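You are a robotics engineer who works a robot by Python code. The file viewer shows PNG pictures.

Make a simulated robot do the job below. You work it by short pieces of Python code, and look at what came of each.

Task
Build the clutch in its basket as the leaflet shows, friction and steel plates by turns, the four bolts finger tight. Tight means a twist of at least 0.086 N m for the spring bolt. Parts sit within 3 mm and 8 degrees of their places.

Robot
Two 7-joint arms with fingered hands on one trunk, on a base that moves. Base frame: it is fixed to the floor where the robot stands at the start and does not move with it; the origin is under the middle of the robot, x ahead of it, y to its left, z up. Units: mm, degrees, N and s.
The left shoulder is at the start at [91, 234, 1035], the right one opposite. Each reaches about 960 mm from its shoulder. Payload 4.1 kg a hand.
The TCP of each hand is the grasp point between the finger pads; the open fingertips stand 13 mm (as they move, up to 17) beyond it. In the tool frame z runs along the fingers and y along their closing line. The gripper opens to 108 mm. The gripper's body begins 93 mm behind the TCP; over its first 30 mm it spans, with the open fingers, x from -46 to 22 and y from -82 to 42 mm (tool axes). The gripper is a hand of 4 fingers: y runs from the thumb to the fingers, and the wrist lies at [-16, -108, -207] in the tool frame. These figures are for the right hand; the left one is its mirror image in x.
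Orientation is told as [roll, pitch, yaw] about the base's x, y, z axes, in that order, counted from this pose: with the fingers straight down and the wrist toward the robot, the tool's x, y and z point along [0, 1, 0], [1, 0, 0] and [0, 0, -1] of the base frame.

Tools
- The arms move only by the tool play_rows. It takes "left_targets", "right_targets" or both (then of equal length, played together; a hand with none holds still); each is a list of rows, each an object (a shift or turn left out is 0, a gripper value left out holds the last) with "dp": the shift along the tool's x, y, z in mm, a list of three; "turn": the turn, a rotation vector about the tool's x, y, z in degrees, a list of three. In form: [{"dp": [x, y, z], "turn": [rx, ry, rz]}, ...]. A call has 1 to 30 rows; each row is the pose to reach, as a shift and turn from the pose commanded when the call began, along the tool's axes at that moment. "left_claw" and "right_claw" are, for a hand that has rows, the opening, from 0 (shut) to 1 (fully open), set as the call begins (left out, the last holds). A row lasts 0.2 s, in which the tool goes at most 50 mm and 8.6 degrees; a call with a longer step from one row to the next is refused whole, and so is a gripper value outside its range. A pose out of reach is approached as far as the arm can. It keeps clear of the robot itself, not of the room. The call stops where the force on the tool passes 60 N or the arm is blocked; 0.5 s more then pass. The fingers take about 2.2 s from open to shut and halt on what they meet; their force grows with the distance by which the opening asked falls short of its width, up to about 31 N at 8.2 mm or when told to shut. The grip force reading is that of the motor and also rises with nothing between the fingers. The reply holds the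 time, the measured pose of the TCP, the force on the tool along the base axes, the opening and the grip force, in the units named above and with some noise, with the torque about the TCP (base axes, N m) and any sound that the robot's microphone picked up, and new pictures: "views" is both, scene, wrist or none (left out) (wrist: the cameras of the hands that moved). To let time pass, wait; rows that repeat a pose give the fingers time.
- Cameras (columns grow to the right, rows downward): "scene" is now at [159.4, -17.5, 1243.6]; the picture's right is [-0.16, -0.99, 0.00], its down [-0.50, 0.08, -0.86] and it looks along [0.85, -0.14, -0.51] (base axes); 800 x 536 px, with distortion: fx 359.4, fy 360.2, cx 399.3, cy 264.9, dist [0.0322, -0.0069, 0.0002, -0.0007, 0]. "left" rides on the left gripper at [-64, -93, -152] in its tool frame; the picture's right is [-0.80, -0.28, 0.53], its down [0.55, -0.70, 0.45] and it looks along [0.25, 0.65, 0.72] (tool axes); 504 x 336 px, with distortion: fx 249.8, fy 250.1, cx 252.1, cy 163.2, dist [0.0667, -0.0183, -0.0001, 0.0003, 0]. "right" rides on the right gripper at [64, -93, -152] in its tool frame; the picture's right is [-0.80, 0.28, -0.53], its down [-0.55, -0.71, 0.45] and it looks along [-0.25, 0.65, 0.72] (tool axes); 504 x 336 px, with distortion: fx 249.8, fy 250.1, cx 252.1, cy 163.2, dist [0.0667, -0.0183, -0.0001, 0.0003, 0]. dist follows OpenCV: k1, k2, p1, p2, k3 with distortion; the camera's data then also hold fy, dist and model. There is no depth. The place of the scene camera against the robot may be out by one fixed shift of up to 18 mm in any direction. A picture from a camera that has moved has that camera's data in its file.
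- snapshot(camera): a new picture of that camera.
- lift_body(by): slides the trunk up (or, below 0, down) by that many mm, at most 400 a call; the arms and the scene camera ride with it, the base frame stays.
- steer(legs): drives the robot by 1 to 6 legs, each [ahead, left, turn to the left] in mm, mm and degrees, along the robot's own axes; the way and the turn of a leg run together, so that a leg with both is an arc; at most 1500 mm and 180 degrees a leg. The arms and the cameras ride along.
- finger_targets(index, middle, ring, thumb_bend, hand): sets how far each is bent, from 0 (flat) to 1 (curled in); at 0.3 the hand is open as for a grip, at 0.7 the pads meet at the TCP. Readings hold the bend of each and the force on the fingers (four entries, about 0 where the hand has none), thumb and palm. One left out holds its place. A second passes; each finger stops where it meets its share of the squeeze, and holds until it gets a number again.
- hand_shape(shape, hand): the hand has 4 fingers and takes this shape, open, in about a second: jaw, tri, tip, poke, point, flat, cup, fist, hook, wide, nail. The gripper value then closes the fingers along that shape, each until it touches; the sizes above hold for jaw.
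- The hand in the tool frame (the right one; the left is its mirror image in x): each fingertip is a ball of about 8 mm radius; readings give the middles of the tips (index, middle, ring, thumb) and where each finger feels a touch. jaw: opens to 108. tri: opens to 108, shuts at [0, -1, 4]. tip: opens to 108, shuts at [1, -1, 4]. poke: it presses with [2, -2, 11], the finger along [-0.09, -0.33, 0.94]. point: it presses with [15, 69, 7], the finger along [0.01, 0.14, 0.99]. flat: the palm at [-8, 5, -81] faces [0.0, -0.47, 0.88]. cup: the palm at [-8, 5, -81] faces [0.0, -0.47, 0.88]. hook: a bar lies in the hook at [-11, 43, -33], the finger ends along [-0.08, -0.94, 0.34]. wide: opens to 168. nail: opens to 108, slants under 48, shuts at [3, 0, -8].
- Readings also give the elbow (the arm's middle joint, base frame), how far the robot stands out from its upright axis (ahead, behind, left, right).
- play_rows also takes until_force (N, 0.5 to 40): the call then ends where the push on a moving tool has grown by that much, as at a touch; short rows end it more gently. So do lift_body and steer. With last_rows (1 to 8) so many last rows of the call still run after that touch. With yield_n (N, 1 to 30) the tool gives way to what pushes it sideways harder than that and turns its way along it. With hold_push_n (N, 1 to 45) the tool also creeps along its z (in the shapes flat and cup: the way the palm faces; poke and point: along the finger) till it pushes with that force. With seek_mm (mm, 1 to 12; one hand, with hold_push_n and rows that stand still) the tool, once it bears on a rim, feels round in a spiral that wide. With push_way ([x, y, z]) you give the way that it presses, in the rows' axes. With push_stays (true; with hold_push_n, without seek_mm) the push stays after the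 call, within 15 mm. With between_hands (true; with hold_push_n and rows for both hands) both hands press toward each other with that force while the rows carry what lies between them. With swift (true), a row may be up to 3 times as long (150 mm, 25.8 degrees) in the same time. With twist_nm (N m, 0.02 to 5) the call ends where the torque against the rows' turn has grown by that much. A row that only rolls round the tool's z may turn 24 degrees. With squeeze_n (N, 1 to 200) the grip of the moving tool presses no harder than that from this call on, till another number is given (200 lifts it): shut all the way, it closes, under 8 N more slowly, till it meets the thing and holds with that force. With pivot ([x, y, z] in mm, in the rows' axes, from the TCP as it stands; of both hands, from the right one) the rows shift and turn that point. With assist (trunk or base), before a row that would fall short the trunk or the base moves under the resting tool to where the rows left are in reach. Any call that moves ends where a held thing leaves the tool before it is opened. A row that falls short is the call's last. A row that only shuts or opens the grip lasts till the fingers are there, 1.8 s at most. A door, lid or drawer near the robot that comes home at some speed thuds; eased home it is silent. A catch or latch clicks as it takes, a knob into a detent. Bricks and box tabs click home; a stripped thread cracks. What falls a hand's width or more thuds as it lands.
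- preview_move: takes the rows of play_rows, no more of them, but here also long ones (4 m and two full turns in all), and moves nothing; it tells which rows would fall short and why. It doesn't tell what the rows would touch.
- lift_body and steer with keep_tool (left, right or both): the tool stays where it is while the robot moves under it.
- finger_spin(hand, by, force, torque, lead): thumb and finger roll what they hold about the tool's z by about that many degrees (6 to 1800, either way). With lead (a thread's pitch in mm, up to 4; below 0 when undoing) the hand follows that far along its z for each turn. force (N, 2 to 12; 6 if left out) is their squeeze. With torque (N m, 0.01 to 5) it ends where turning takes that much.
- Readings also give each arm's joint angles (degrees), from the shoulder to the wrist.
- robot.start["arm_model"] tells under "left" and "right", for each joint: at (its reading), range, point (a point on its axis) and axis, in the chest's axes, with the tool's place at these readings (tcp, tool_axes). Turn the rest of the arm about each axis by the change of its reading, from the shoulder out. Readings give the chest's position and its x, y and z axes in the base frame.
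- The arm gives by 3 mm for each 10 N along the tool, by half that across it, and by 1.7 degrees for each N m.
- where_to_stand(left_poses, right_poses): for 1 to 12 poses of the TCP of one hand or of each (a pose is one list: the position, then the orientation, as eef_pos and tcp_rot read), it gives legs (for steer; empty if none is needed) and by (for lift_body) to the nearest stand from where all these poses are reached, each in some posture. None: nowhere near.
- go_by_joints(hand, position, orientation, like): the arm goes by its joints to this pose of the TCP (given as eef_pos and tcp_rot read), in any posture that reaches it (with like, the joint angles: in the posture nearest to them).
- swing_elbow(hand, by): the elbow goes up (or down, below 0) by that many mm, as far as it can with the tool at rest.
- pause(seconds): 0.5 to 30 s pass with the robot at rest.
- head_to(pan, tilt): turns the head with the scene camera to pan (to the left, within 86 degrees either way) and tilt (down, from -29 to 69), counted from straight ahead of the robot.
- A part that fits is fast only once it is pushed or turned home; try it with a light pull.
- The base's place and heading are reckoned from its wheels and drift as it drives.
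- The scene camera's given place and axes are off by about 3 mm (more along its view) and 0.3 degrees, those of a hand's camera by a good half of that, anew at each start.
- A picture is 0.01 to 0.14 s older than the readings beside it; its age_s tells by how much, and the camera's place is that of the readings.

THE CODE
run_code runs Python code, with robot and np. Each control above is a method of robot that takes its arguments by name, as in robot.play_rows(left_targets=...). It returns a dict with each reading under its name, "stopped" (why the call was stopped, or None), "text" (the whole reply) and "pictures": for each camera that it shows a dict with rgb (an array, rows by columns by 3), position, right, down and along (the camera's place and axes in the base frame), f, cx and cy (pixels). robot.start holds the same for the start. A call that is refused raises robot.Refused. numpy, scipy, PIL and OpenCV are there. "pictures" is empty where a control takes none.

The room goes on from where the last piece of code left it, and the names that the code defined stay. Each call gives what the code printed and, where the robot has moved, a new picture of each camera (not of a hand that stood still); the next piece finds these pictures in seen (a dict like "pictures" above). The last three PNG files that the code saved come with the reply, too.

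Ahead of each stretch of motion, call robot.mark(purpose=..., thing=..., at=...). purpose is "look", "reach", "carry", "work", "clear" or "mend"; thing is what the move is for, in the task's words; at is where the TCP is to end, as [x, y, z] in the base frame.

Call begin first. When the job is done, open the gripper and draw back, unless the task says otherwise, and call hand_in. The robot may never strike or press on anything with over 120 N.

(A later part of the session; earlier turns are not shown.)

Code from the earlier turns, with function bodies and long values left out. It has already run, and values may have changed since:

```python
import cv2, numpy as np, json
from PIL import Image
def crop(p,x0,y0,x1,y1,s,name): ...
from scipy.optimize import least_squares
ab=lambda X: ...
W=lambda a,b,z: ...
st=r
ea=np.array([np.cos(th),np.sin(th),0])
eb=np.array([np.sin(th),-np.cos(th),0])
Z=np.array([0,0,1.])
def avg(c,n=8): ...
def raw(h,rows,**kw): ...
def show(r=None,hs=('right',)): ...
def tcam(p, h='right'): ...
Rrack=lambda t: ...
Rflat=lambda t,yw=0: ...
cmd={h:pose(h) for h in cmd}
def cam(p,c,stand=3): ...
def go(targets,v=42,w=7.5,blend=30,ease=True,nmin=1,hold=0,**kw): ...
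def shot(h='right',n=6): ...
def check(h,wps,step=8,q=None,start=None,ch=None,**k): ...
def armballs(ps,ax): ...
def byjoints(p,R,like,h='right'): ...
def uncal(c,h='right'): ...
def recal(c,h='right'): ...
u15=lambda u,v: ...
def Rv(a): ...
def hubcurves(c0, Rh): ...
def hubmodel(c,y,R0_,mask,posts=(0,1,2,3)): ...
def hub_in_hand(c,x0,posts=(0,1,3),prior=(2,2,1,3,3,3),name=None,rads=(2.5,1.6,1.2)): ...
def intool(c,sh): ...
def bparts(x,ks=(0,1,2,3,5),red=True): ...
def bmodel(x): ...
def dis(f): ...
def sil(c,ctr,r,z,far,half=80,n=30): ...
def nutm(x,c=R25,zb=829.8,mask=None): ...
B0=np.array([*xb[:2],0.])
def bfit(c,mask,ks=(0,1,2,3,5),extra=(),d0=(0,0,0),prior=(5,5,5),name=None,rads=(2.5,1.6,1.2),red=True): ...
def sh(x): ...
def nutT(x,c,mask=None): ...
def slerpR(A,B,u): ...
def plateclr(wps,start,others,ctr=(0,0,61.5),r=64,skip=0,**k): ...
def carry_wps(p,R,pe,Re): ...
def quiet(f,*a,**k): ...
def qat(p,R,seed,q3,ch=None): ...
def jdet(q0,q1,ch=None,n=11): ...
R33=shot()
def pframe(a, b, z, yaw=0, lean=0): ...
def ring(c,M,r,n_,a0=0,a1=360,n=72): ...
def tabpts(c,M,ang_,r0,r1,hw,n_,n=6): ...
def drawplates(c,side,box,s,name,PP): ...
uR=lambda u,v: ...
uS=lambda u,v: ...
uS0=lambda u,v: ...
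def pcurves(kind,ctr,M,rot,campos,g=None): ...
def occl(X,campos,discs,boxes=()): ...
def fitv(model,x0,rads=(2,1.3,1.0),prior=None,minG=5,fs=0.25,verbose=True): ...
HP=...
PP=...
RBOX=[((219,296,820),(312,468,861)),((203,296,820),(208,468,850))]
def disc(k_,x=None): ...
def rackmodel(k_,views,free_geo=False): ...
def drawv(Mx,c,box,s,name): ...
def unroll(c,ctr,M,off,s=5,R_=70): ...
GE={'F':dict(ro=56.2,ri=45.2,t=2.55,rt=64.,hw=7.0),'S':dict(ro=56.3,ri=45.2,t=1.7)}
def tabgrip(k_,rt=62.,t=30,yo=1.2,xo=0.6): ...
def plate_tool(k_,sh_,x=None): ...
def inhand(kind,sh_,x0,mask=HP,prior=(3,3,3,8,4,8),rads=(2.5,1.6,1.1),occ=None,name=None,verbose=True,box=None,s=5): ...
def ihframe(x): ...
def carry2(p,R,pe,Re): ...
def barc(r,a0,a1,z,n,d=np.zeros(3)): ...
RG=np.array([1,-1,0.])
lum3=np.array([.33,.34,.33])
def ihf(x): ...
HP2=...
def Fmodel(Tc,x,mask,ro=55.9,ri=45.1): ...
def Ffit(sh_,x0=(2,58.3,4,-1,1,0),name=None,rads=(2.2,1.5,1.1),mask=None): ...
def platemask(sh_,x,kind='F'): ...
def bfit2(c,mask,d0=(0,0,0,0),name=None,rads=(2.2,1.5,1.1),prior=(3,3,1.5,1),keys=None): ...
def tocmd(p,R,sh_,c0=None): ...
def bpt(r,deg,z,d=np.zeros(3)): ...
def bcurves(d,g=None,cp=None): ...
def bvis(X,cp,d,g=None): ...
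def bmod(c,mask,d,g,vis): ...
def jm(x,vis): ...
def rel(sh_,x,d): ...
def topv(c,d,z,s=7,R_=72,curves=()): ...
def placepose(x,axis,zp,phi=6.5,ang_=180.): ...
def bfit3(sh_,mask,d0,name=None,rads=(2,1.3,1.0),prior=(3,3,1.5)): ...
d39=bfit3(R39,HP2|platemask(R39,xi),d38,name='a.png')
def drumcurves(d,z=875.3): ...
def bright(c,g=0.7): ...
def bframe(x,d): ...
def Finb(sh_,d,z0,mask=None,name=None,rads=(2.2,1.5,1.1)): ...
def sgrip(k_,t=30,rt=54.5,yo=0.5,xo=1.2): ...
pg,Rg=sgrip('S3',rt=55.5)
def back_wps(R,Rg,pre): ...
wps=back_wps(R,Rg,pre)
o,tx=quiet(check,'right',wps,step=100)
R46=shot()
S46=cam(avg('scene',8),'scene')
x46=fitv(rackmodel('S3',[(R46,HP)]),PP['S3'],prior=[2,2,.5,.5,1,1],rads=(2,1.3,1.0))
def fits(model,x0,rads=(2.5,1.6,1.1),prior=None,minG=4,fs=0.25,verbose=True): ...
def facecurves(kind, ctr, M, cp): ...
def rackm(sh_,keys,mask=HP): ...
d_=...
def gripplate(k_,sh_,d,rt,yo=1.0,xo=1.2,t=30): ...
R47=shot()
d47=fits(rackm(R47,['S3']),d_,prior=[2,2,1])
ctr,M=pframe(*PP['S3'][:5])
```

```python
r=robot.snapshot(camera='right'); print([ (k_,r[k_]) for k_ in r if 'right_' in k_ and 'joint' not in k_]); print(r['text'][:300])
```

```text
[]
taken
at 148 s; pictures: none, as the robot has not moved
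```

```python
p0,Rg=cmd['right']; p0=p0.copy()
robot.mark(purpose='carry',thing='steel plate',at=[float(v) for v in W(551,400.5,876)])
go({'right':[(p0+[0,0,48],Rg)]},v=12)
show()
R48=shot(); crop(R48,120,150,300,300,7,'a.png')
del PP['S3']
p,R=cmd['right']
def carry2(p,R,pe,Re):
    a_,b_,z_=ab(p); R2=Rrack(52); db=401-b_
    return [(W(a_+68,b_+db*0.12,1020),R2),(W(430,401-db*0.25,1002),slerpR(R2,Re,0.62)),(pe-ea*8+[0,0,22],Re),(pe,Re)]
Re=Rflat(10.5,1.0); pe=W(551.5,400.5,920)
wps=carry2(p,R,pe,Re); PC=(261,885)
check('right',wps,step=100); plateclr(wps,(p,R),['S2','S1','F3'],ctr=(0.7,-4,56),r=57)
```

```text
t 150.0 stopped None base [296.1, -261.2, 52.0] chest z 923.6
  right [874.6, -188.4, 981.5] [-30.0, -0.1, 114.0] ab [233.4 454.5 981.5] F [0.1, 0.0, -0.5] Fm None M [-0.01, -0.01, 0.01] w 0.0 15.9 ff [14.7, 0.0, 0.0, 0.1, 14.8, 0.1]
    tips [[1.9, 5.1, 4.3], [-8.9, -3.6, -62.7], [-27.1, -5.0, -70.6], [1.8, -5.4, 3.1]] touch [[1.7, 1.2, 3.7], None, None, [0.6, -1.4, 3.2]] q [92.2, 126.8, -70.8, 119.0, -52.1, 59.5, 122.3] el [ -56.7  806.4 1061.5]
  ["right joints allow a turn about the tool's z of: [40.0, -310.0]"]
0 [240.1 453.5 985.4] [ 92.3 126.5 -70.5 118.8 -53.3  58.7 121.9] 0 el [ -58.8  807.1 1061.2] {'door': 12}
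53 [551.5 400.5 920. ] [  89.2   85.3  -75.9   87.1 -107.4   69.8   52.7] 0 el [ 168.1  657.7 1051.2] {'rack': 49}
worst {'leaf': 81, 'rack': 34, 'door': 12, 'post': 202, 'bench': 51} err 0.0 dq 1.7 end q [  89.2   85.3  -75.9   87.1 -107.4   69.8   52.7] el [ 168.1  657.7 1051.2]
plate {'leaf': 93, 'S2': 23, 'S1': 47, 'F3': 95, 'base': 50}
at 150 s; pictures: scene, right, a.png
```

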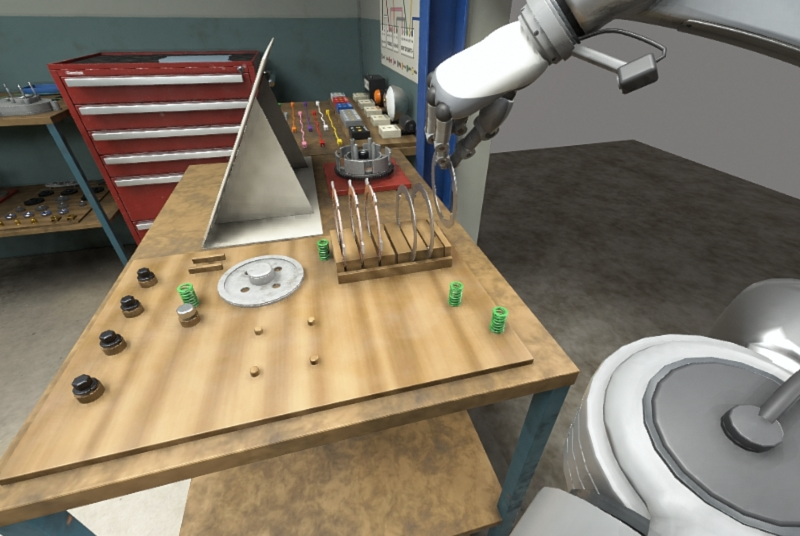

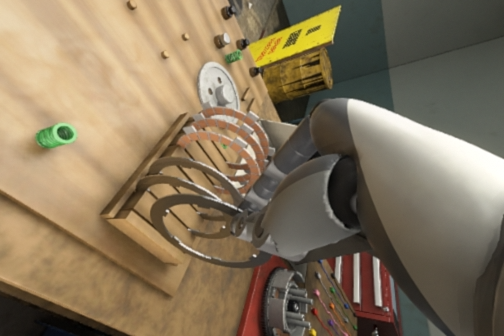

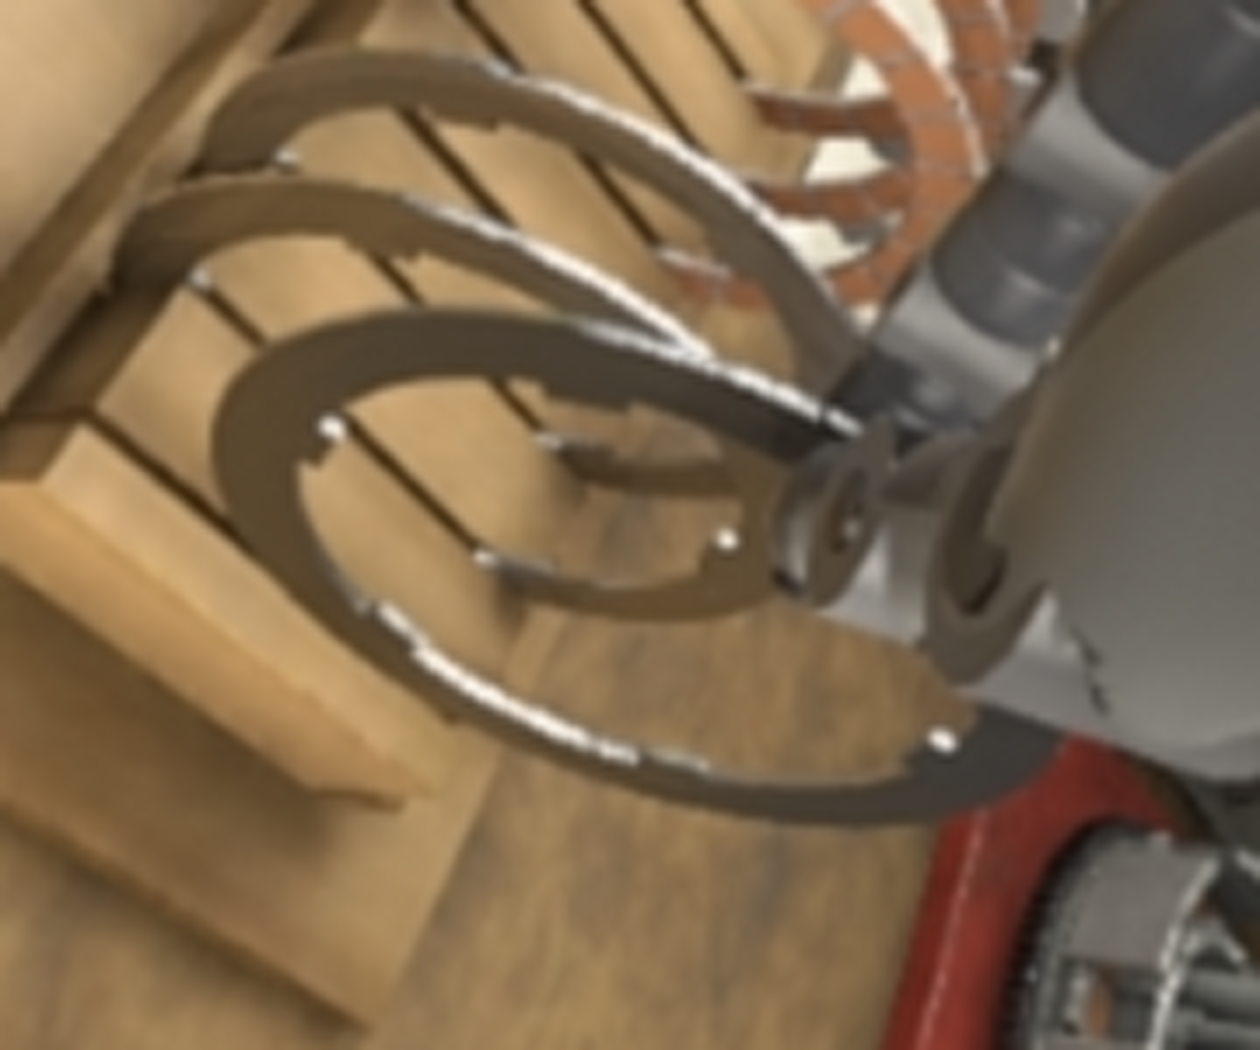

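```python
def Smodel(Tc,x,mask,sg=1):
    ctr,M=ihf(x); h_=GE['S']['t']/2; A=np.ones(113,bool)
    return [(Tc,ring(ctr,M,56.3,h_,12,348,113),A,mask,-lum3*sg),(Tc,ring(ctr,M,45.2,h_,12,348,113),A,mask,lum3*sg)]
def Sfit(sh_,x0=(1.5,55.5,4,0,0,0),name=None,rads=(3,2,1.2),mask=None,sg=1):
    Tc=tcam(sh_['raw']); mask=HP2 if mask is None else mask
    x=fits(lambda x,v:Smodel(Tc,x,mask,sg),np.array(x0,float),rads=rads,prior=[3,1.5,5,5,.01,.3])
    if name: overlay(Tc,[m[1] for m in Smodel(Tc,x,mask)],box=(130,180,300,290),s=7,name=name)
    return x
xs1=Sfit(R48,name='a.png')
def unrollS(sh_,x,s=7):
    ctr,M=ihf(x); im=unroll(tcam(sh_['raw']),ctr,M,.85,s,62).copy()
    for an in range(0,360,15):
        P0=np.array([62+36*np.cos(np.radians(an)),62-36*np.sin(np.radians(an))])*s; P1=np.array([62+39*np.cos(np.radians(an)),62-39*np.sin(np.radians(an))])*s
        cv2.line(im,tuple(P0.astype(int)),tuple(P1.astype(int)),(255,0,0) if an%30==0 else (0,255,0),1)
    return im
Image.fromarray(unrollS(R48,xs1)).save('b.png')
```

```text
fit [3.19, 54.87, 3.87, -0.16, 0.0, 1.31] sd [0.14, 0.65, 0.18, 0.19, 0.02, 0.35] n 172 med 0.19
at 150 s; pictures: a.png, b.png
```

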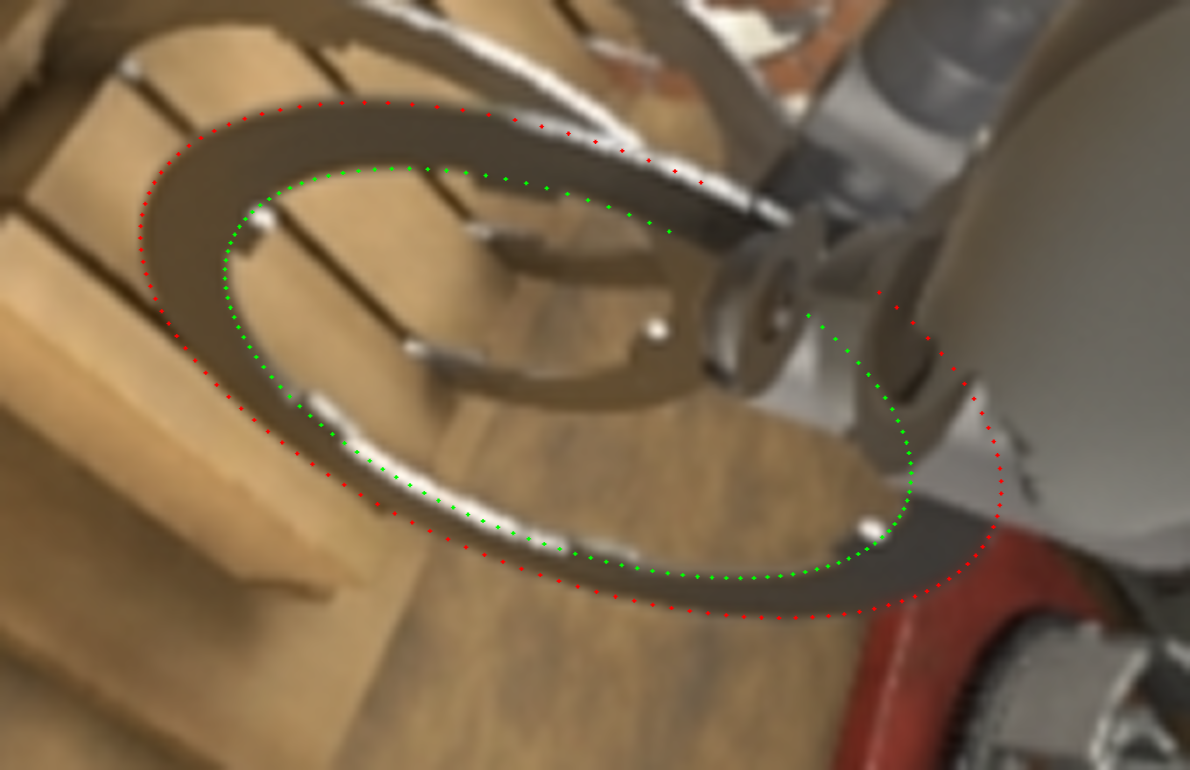

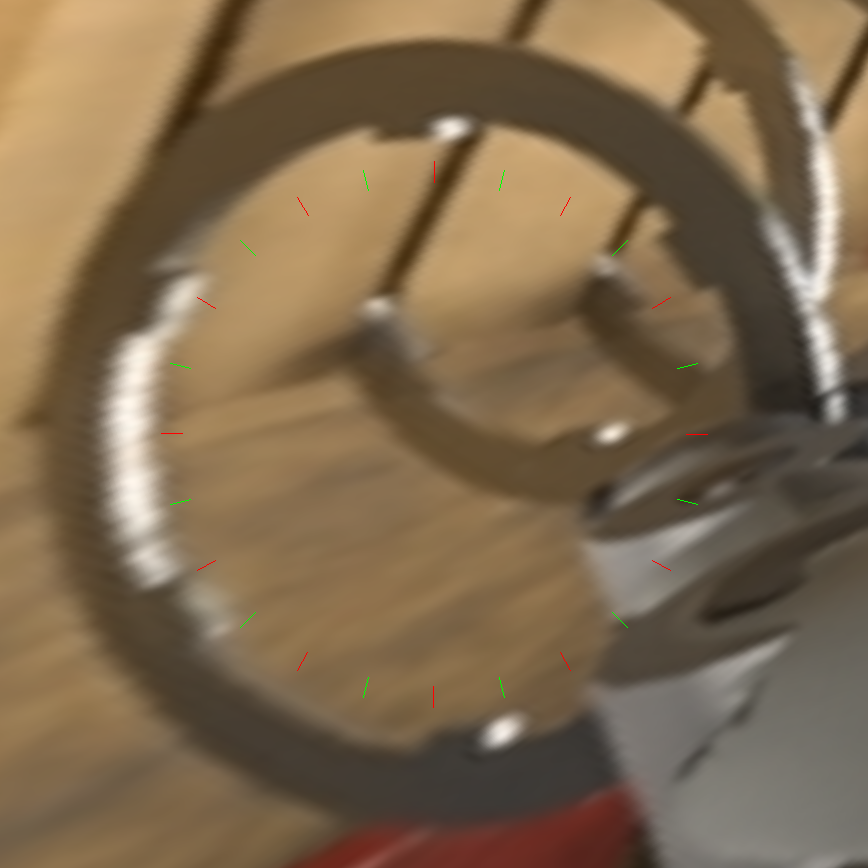

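```python
go({'right':wps},v=32,w=6,hold=1)
show()
R49=shot(); crop(bright(R49),125,130,300,300,7,'a.png');
```

```text
t 155.5 stopped None base [296.1, -261.2, 52.0] chest z 924.1
  right [1144.3, -9.4, 920.3] [0.0, 79.1, -154.8] ab [552.6 400.7 920.3] F [0.1, 0.0, -0.1] Fm None M [-0.03, 0.04, 0.03] w 0.0 16.5 ff [14.4, 0.0, 0.0, 0.0, 14.1, 0.0]
    tips [[2.1, 5.6, 4.7], [-8.9, -3.6, -62.7], [-27.1, -5.0, -70.6], [1.8, -5.4, 3.1]] touch [[2.2, 1.0, 4.0], None, None, [2.7, -1.4, 3.0]] q [88.8, 85.5, -75.3, 87.3, -107.4, 69.9, 52.6] el [ 172.6  660.3 1052. ]
  ["right joints allow a turn about the tool's z of: [360.0, -140.0]"]
at 156 s; pictures: scene, right, a.png
```

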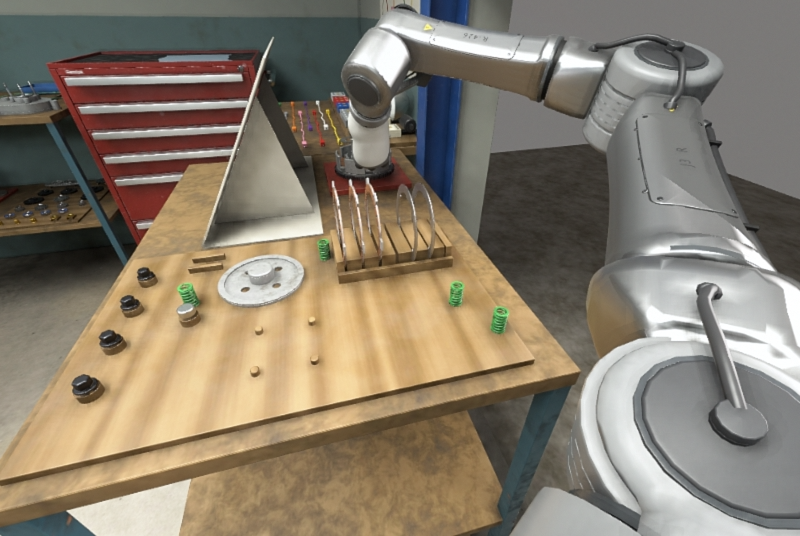

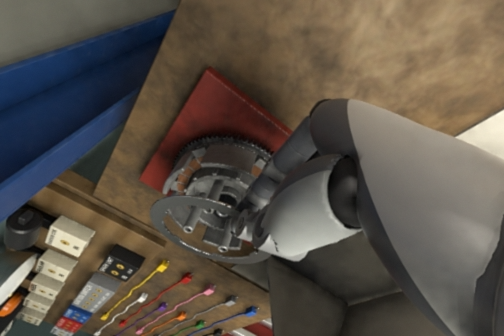

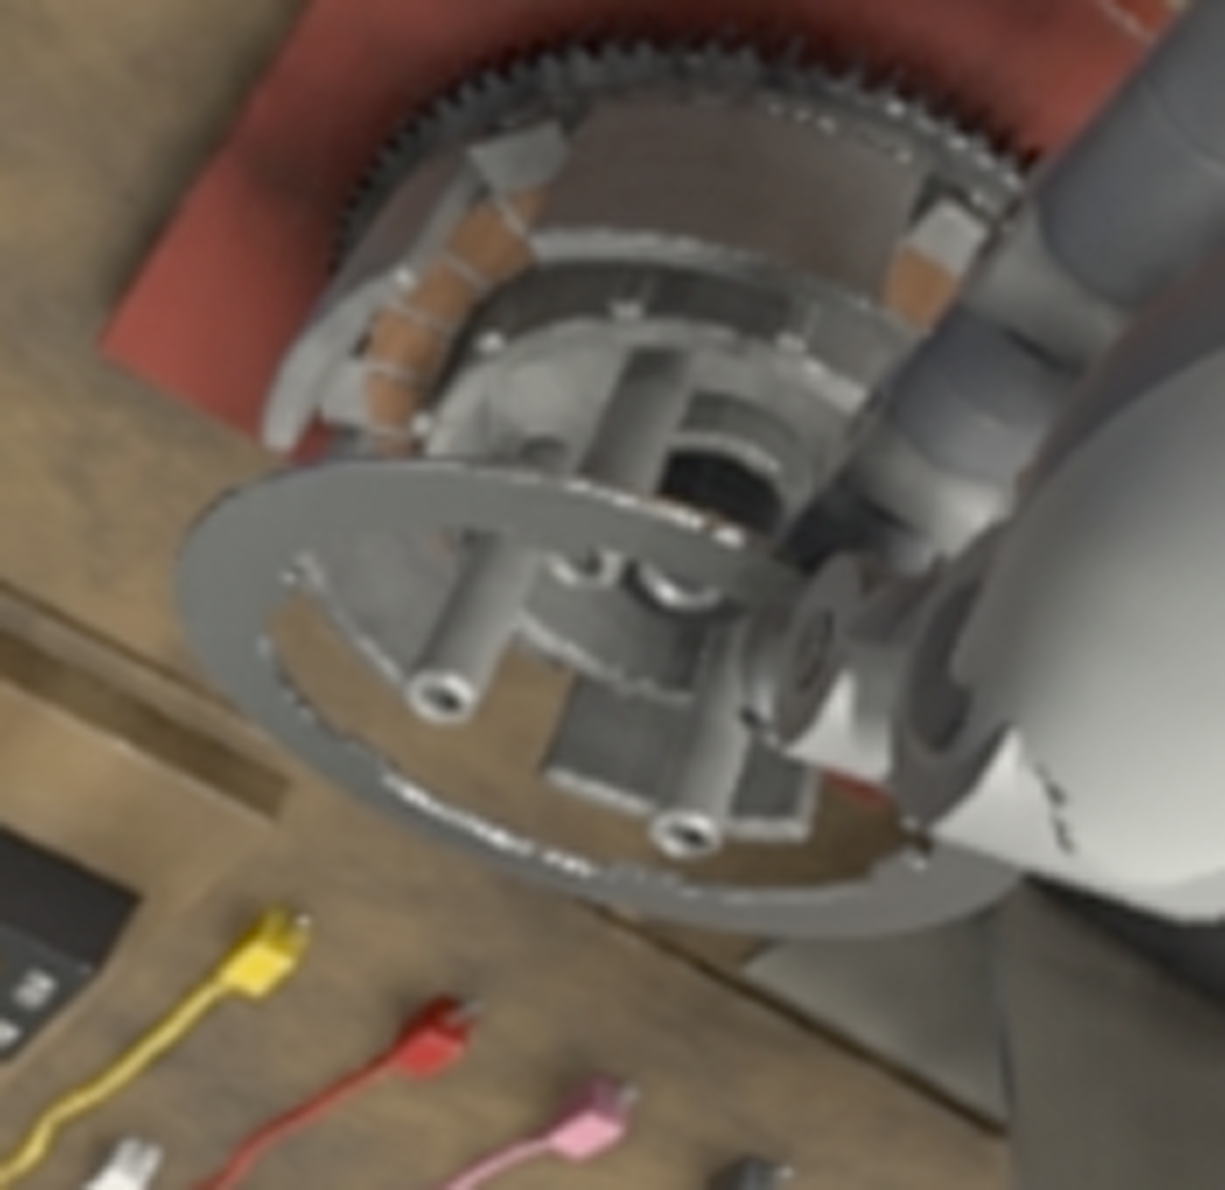

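```python
RB=np.array([1,0,-1.])
def Smodel2(Tc,x,mask,g=None):
    g=g or GE['S']; ctr,M=ihf(x[:6]); h_=g['t']/2; cp=np.array(Tc['position']); loc=M.T@(cp-ctr)
    an=np.linspace(12,348,113); t=np.radians(an); fac=np.cos(t)*loc[0]+np.sin(t)*loc[1]; A=np.ones(113,bool)
    nt=np.abs((an-34+30)%60-30)>13
    rg=lambda r,h: ring(ctr,M,r,h,12,348,113)
    return [(Tc,rg(g['ro'],h_),fac<g['ro'],mask,-RB),(Tc,rg(g['ro'],-h_),fac>g['ro'],mask,-RB),(Tc,rg(g['ri'],-h_),(fac<g['ri'])&nt,mask,RB),(Tc,rg(g['ri'],h_),(fac>g['ri'])&nt,mask,RB),
            (Tc,rg(g['ro'],h_),fac>g['ro']+10,mask,None),(Tc,rg(g['ri'],h_),(fac>g['ri']+10)&nt,mask,None)]
def Sfit2(sh_,x0,name=None,rads=(2,1.4,1.0),mask=None,prior=(2,0.7,4,4,.01,.3)):
    Tc=tcam(sh_['raw']); mask=HP2 if mask is None else mask
    x=fits(lambda x,v:Smodel2(Tc,x,mask),np.array(x0,float),rads=rads,prior=prior)
    if name: overlay(bright(Tc),[m[1][m[2]] for m in Smodel2(Tc,x,mask)],box=(130,180,300,290),s=8,name=name)
    return x
xs2=Sfit2(R49,[3,54.9,3,0,0,0.5],name='a.png')
d49=bfit3(R49,HP2|platemask(R49,xs2,'S'),d39); rel(R49,xs2,d49); print(ab(B0+d49),ab(R49['tp']))
Image.fromarray(unrollS(dict(raw=bright(R49['raw'])),xs2)).save('b.png')
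```

```text
fit [3.15, 53.88, 2.64, -3.32, -0.0, 1.82] sd [0.16, 2.04, 0.22, 0.27, 0.02, 1.0] n 126 med 0.17
fit [-1.01, 0.51, -2.21] sd [0.59, 0.4, 0.58] n 217 med 0.28
plate-basket a,b [-1.7, 3.08] centre z 912.0 normal deg [ 8.  -3.5] turn 0.5
[606.5 400.4  -2.2] [551.8 401.3 919.3]
at 156 s; pictures: a.png, b.png
```

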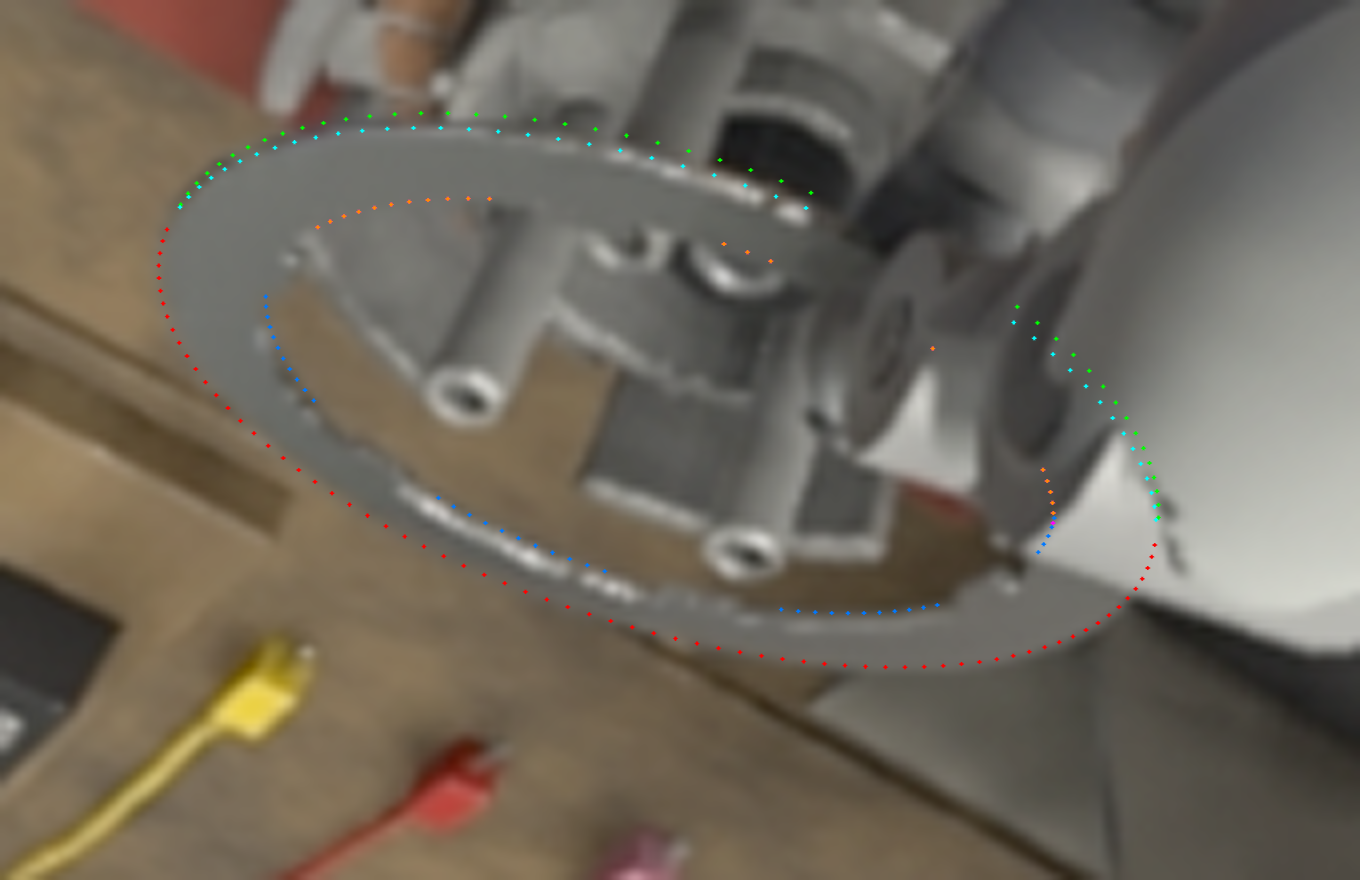

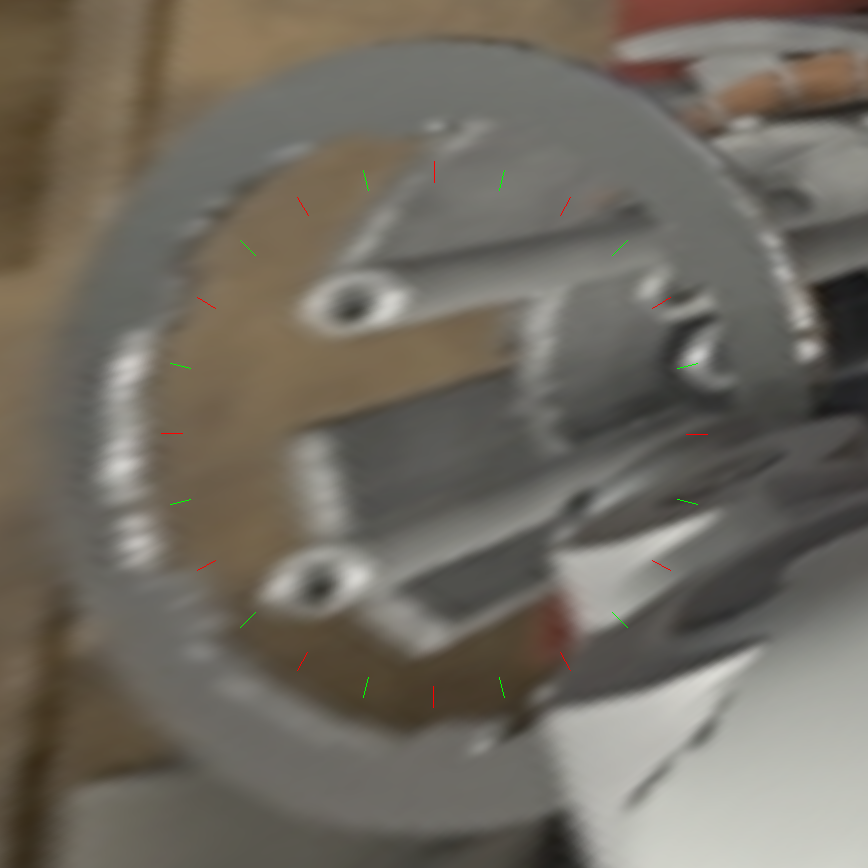

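```python
def Smodel2(Tc,x,mask,g=None,mode='flat'):
    g=g or GE['S']; ctr,M=ihf(x[:6]); h_=g['t']/2; cp=np.array(Tc['position']); loc=M.T@(cp-ctr)
    an=np.linspace(12,348,113); t=np.radians(an); fac=np.cos(t)*loc[0]+np.sin(t)*loc[1]
    nt=np.abs((an-TA+30)%60-30)>13
    rg=lambda r,h: ring(ctr,M,r,h,12,348,113)
    if mode=='rack': return [(Tc,rg(g['ro'],h_),fac<g['ro']+20,mask,-lum3),(Tc,rg(g['ri'],h_),(fac>g['ri']-30)&nt,mask,lum3),(Tc,rg(g['ri'],-h_),(fac<g['ri']-30)&nt&(an>225),mask,lum3)]
    return [(Tc,rg(g['ro'],h_),fac<g['ro'],mask,-RB),(Tc,rg(g['ro'],-h_),(fac>g['ro'])&(an>70),mask,-RB),(Tc,rg(g['ri'],-h_),(fac<g['ri'])&nt,mask,RB)]
TA=34
def Sfit2(sh_,x0,name=None,rads=(2,1.4,1.0),mask=None,prior=(2,1.5,4,4,.01,.05),mode='flat'):
    Tc=tcam(sh_['raw']); mask=HP2 if mask is None else mask
    x=fits(lambda x,v:Smodel2(Tc,x,mask,None,mode),np.array(x0,float),rads=rads,prior=prior)
    if name:
        ctr,M=ihf(x); overlay(bright(Tc),[m[1][m[2]] for m in Smodel2(Tc,x,mask,None,mode)]+[ring(ctr,M,r_,.85,12,80,20) for r_ in (45.2,56.3)],box=(130,180,300,290),s=8,name=name)
    return x
Sfit2(R48,[3,55.5,3,0,0,0],name='a.png',mode='rack')
Sfit2(R48,[3,55.5,3,0,0,0],mode='rack',prior=(2,3,4,4,.01,3))
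xs2=Sfit2(R49,[3,55.5,2,-3,0,0],name='b.png'); rel(R49,xs2,d49)
```

```text
fit [3.22, 54.75, 3.79, -0.16, 0.0, 1.17] sd [0.08, 0.39, 0.1, 0.1, 0.01, 0.2] n 78 med 0.09
fit [3.21, 54.78, 3.81, -0.15, 0.0, 1.2] sd [0.08, 0.38, 0.09, 0.1, 0.01, 0.19] n 78 med 0.09
fit [3.21, 55.81, 2.45, -2.92, -0.0, 2.22] sd [0.1, 1.42, 0.23, 0.21, 0.01, 0.59] n 87 med 0.11
plate-basket a,b [0.11, 3.11] centre z 911.2 normal deg [ 8.2 -3.1] turn 0.5
at 156 s; pictures: a.png, b.png
```

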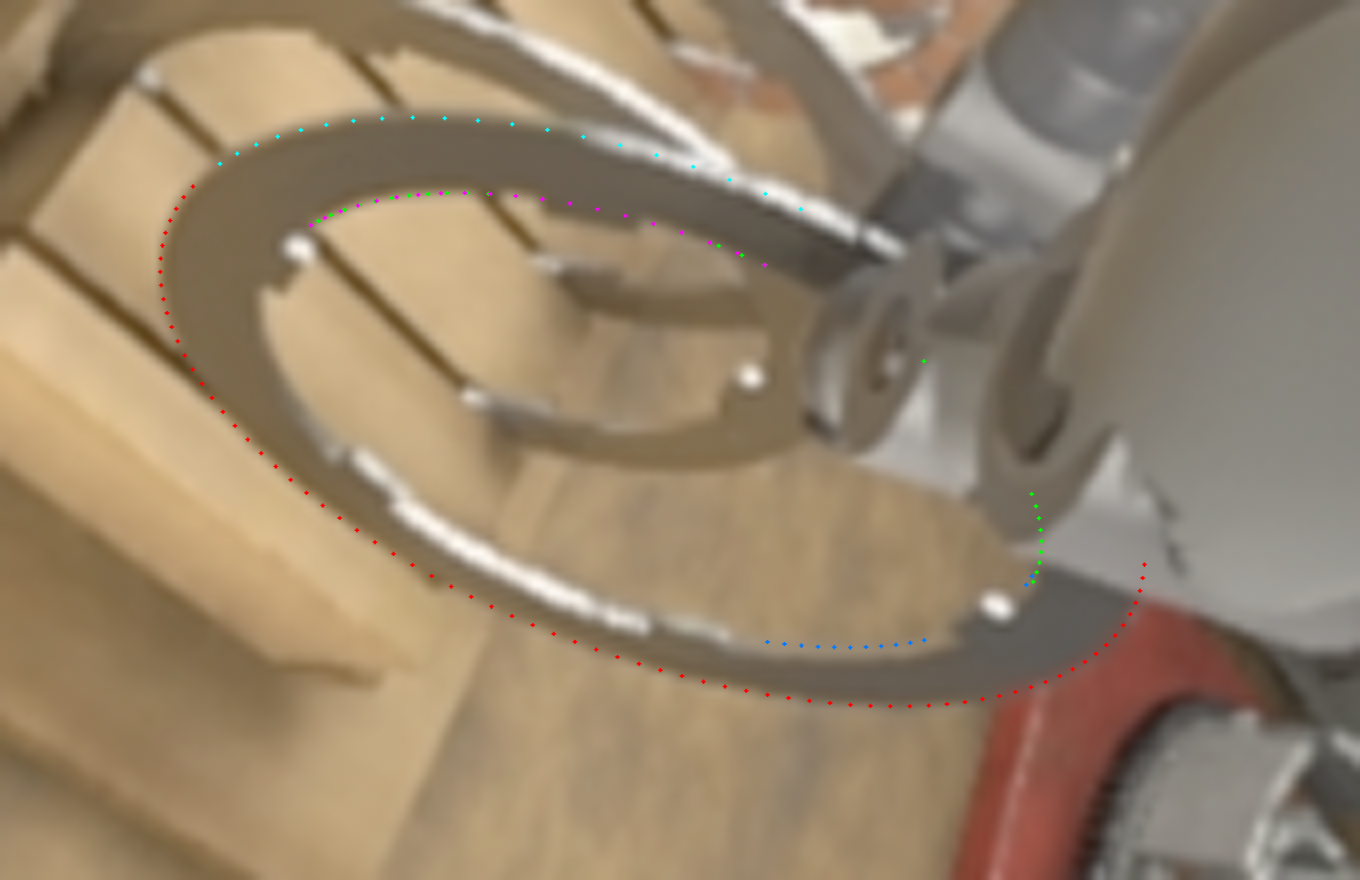

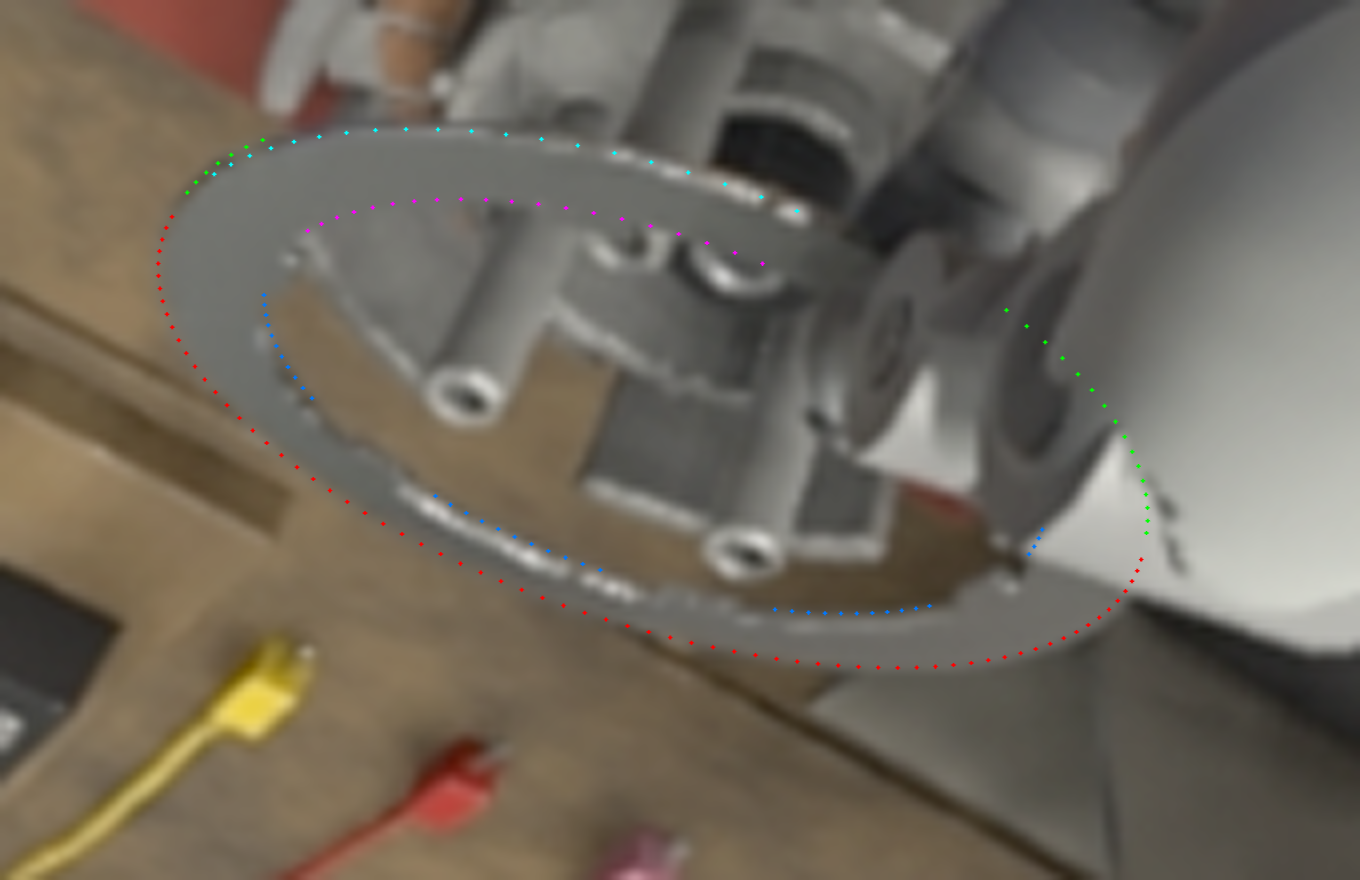

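```python
def Sfit2(sh_,x0,name=None,rads=(2,1.4,1.0),mask=None,mode='flat',cz=None):
    Tc=tcam(sh_['raw']); mask=HP2 if mask is None else mask
    full=lambda y: np.array([y[0],y[1] if cz is None else cz,y[2],y[3],0,y[4]])
    y=fits(lambda y,v:Smodel2(Tc,full(y),mask,None,mode),np.array([x0[0],x0[1],x0[2],x0[3],x0[5]],float),rads=rads,prior=(2,2,4,4,1.5)); x=full(y)
    if name:
        ctr,M=ihf(x); overlay(bright(Tc),[m[1][m[2]] for m in Smodel2(Tc,x,mask,None,mode)],box=(130,160,300,295),s=8,name=name)
    return x
xs2=Sfit2(R49,xs2,cz=55.); rel(R49,xs2,d49)
BIAS=1.7*ea-0.9*eb
p1,R1_=placepose(xs2,B0+d49+BIAS,899.5,6.5,180.9); p1,R1_=tocmd(p1,R1_,R49); print(ab(p1),ab(cmd['right'][0]),R1_[:,2]@np.array([ea,eb,Z]).T*57.3)
go({'right':[(p1+[0,0,7],R1_),(p1,R1_)]},v=10,w=3,blend=5)
show()
R50=shot(); xs3=Sfit2(R50,xs2,cz=55.,name='a.png'); d50=bfit3(R50,HP2|platemask(R50,xs3,'S'),d39); rel(R50,xs3,d50); print(ab(B0+d50),ab(R50['tp']))
```

```text
fit [3.26, 55.81, 2.46, -3.02, 1.96] sd [0.09, 2.51, 0.23, 0.14, 0.37] n 86 med 0.1
plate-basket a,b [-0.64, 3.17] centre z 911.5 normal deg [ 8.2 -3.2] turn 0.5
[553.6 396.5 900.6] [551.5 400.5 920. ] [56.6 -1.  -8.7]
t 156.6 stopped None base [296.1, -261.2, 52.0] chest z 924.1
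  right [1144.8, -5.2, 901.1] [-19.9, 80.5, -175.1] ab [554.8 397.1 901.1] F [-0.3, -0.9, -0.7] Fm None M [-0.01, 0.02, -0.01] w 0.0 16.0 ff [14.6, 0.0, 0.0, 0.0, 14.1, 0.0]
    tips [[2.1, 5.6, 4.7], [-8.9, -3.6, -62.7], [-27.1, -5.0, -70.6], [1.8, -5.4, 3.1]] touch [[1.9, 0.6, 3.7], None, None, [2.0, -0.8, 2.8]] q [86.1, 85.7, -75.1, 89.1, -109.5, 65.4, 57.5] el [ 170.5  663.1 1041.8]
  ["right joints allow a turn about the tool's z of: [360.0, -140.0]"]
fit [3.52, 55.0, 1.99, -2.98, 1.35] sd [0.3, 4.15, 0.5, 0.34, 0.79] n 56 med 0.17
fit [-1.57, 0.42, -1.68] sd [0.79, 0.56, 0.59] n 171 med 0.36
plate-basket a,b [2.79, -1.22] centre z 893.7 normal deg [6.9 0.1] turn 0.4
[606.  400.3  -1.7] [554.3 396.6 900.2]
at 157 s; pictures: scene, right, a.png
```

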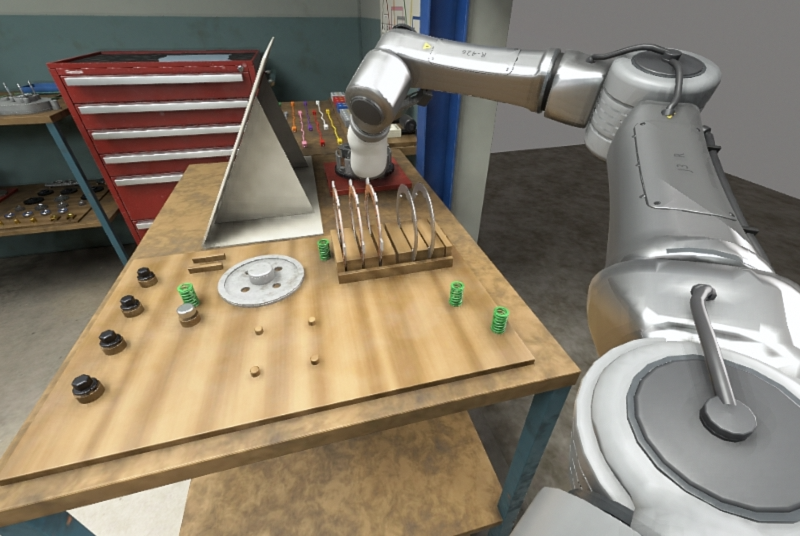

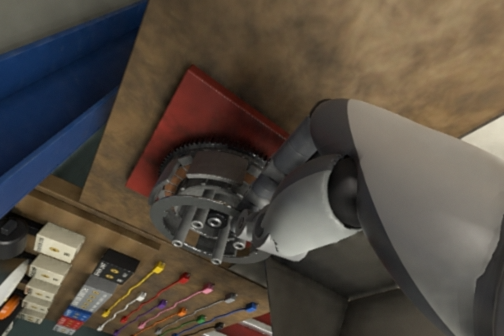

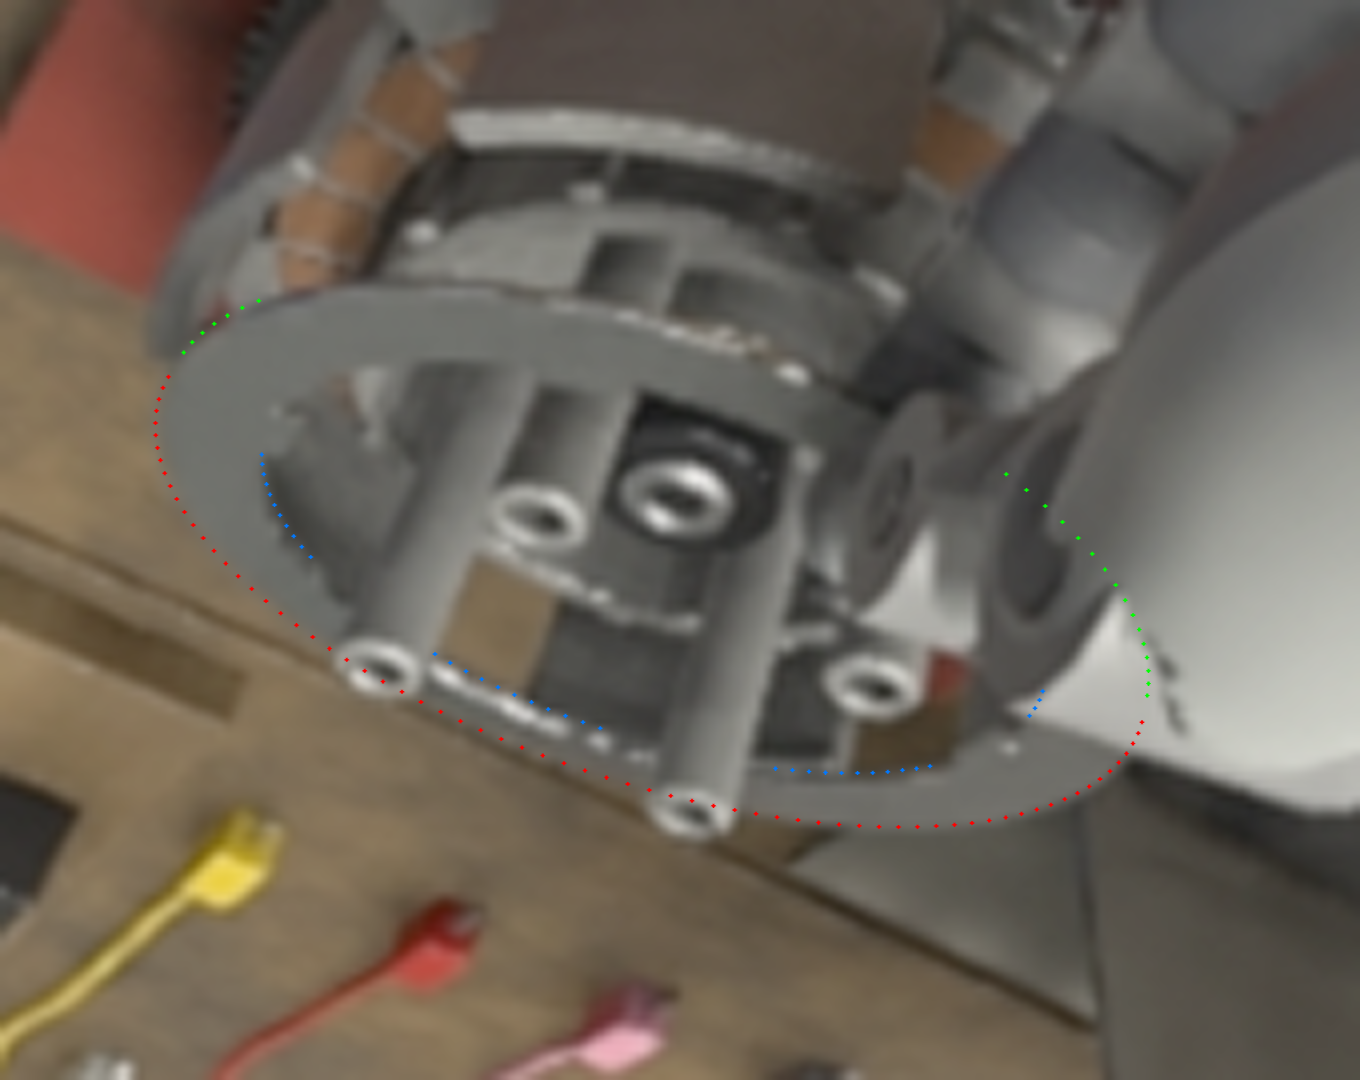

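```python
p,R=cmd['right']; p=p-ea*0.8+eb*0.4
go({'right':[(p-[0,0,2],R),(p-[0,0,17],R)]},v=3.5,ease=False,blend=0,until_force=2.5)
show(); print(ab(cmd['right'][0]))
R51=shot(); d51=bfit3(R51,HP2|platemask(R51,xs3,'S'),d50); rel(R51,xs3,d51); print(ab(B0+d51),ab(R51['tp']))
def showS(sh_,x,name):
    Tc=tcam(sh_['raw']); ctr,M=ihf(x); im=overlay(bright(Tc),[ring(ctr,M,r_,.85,12,348,40) for r_ in (45.2,56.3)],box=(130,160,300,295),s=8,name=name)
showS(R51,xs3,'a.png')
```

```text
t 158.1 stopped None base [296.1, -261.2, 52.0] chest z 924.1
  right [1142.4, -5.2, 885.1] [-20.0, 80.5, -175.2] ab [552.6 396.1 885.1] F [0.6, -0.3, -0.2] Fm None M [-0.02, 0.02, 0.02] w 0.0 15.9 ff [16.5, 0.0, 0.0, 0.1, 15.4, 0.1]
    tips [[2.5, 5.6, 5.2], [-8.9, -3.6, -62.7], [-27.1, -5.0, -70.6], [1.8, -5.4, 3.1]] touch [[1.1, 0.3, 3.9], None, None, [1.5, 0.9, 3.5]] q [84.8, 85.7, -75.3, 90.2, -110.7, 64.2, 59.1] el [ 169.8  665.5 1036.8]
  ["right joints allow a turn about the tool's z of: [360.0, -140.0]"]
[552.8 396.9 883.6]
fit [-2.13, -0.27, -2.04] sd [0.49, 0.35, 0.33] n 219 med 0.29
plate-basket a,b [1.24, -1.53] centre z 878.0 normal deg [7.  0.2] turn 0.4
[605.2 400.7  -2. ] [552.  396.6 884.3]
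at 158 s; pictures: scene, right, a.png
```

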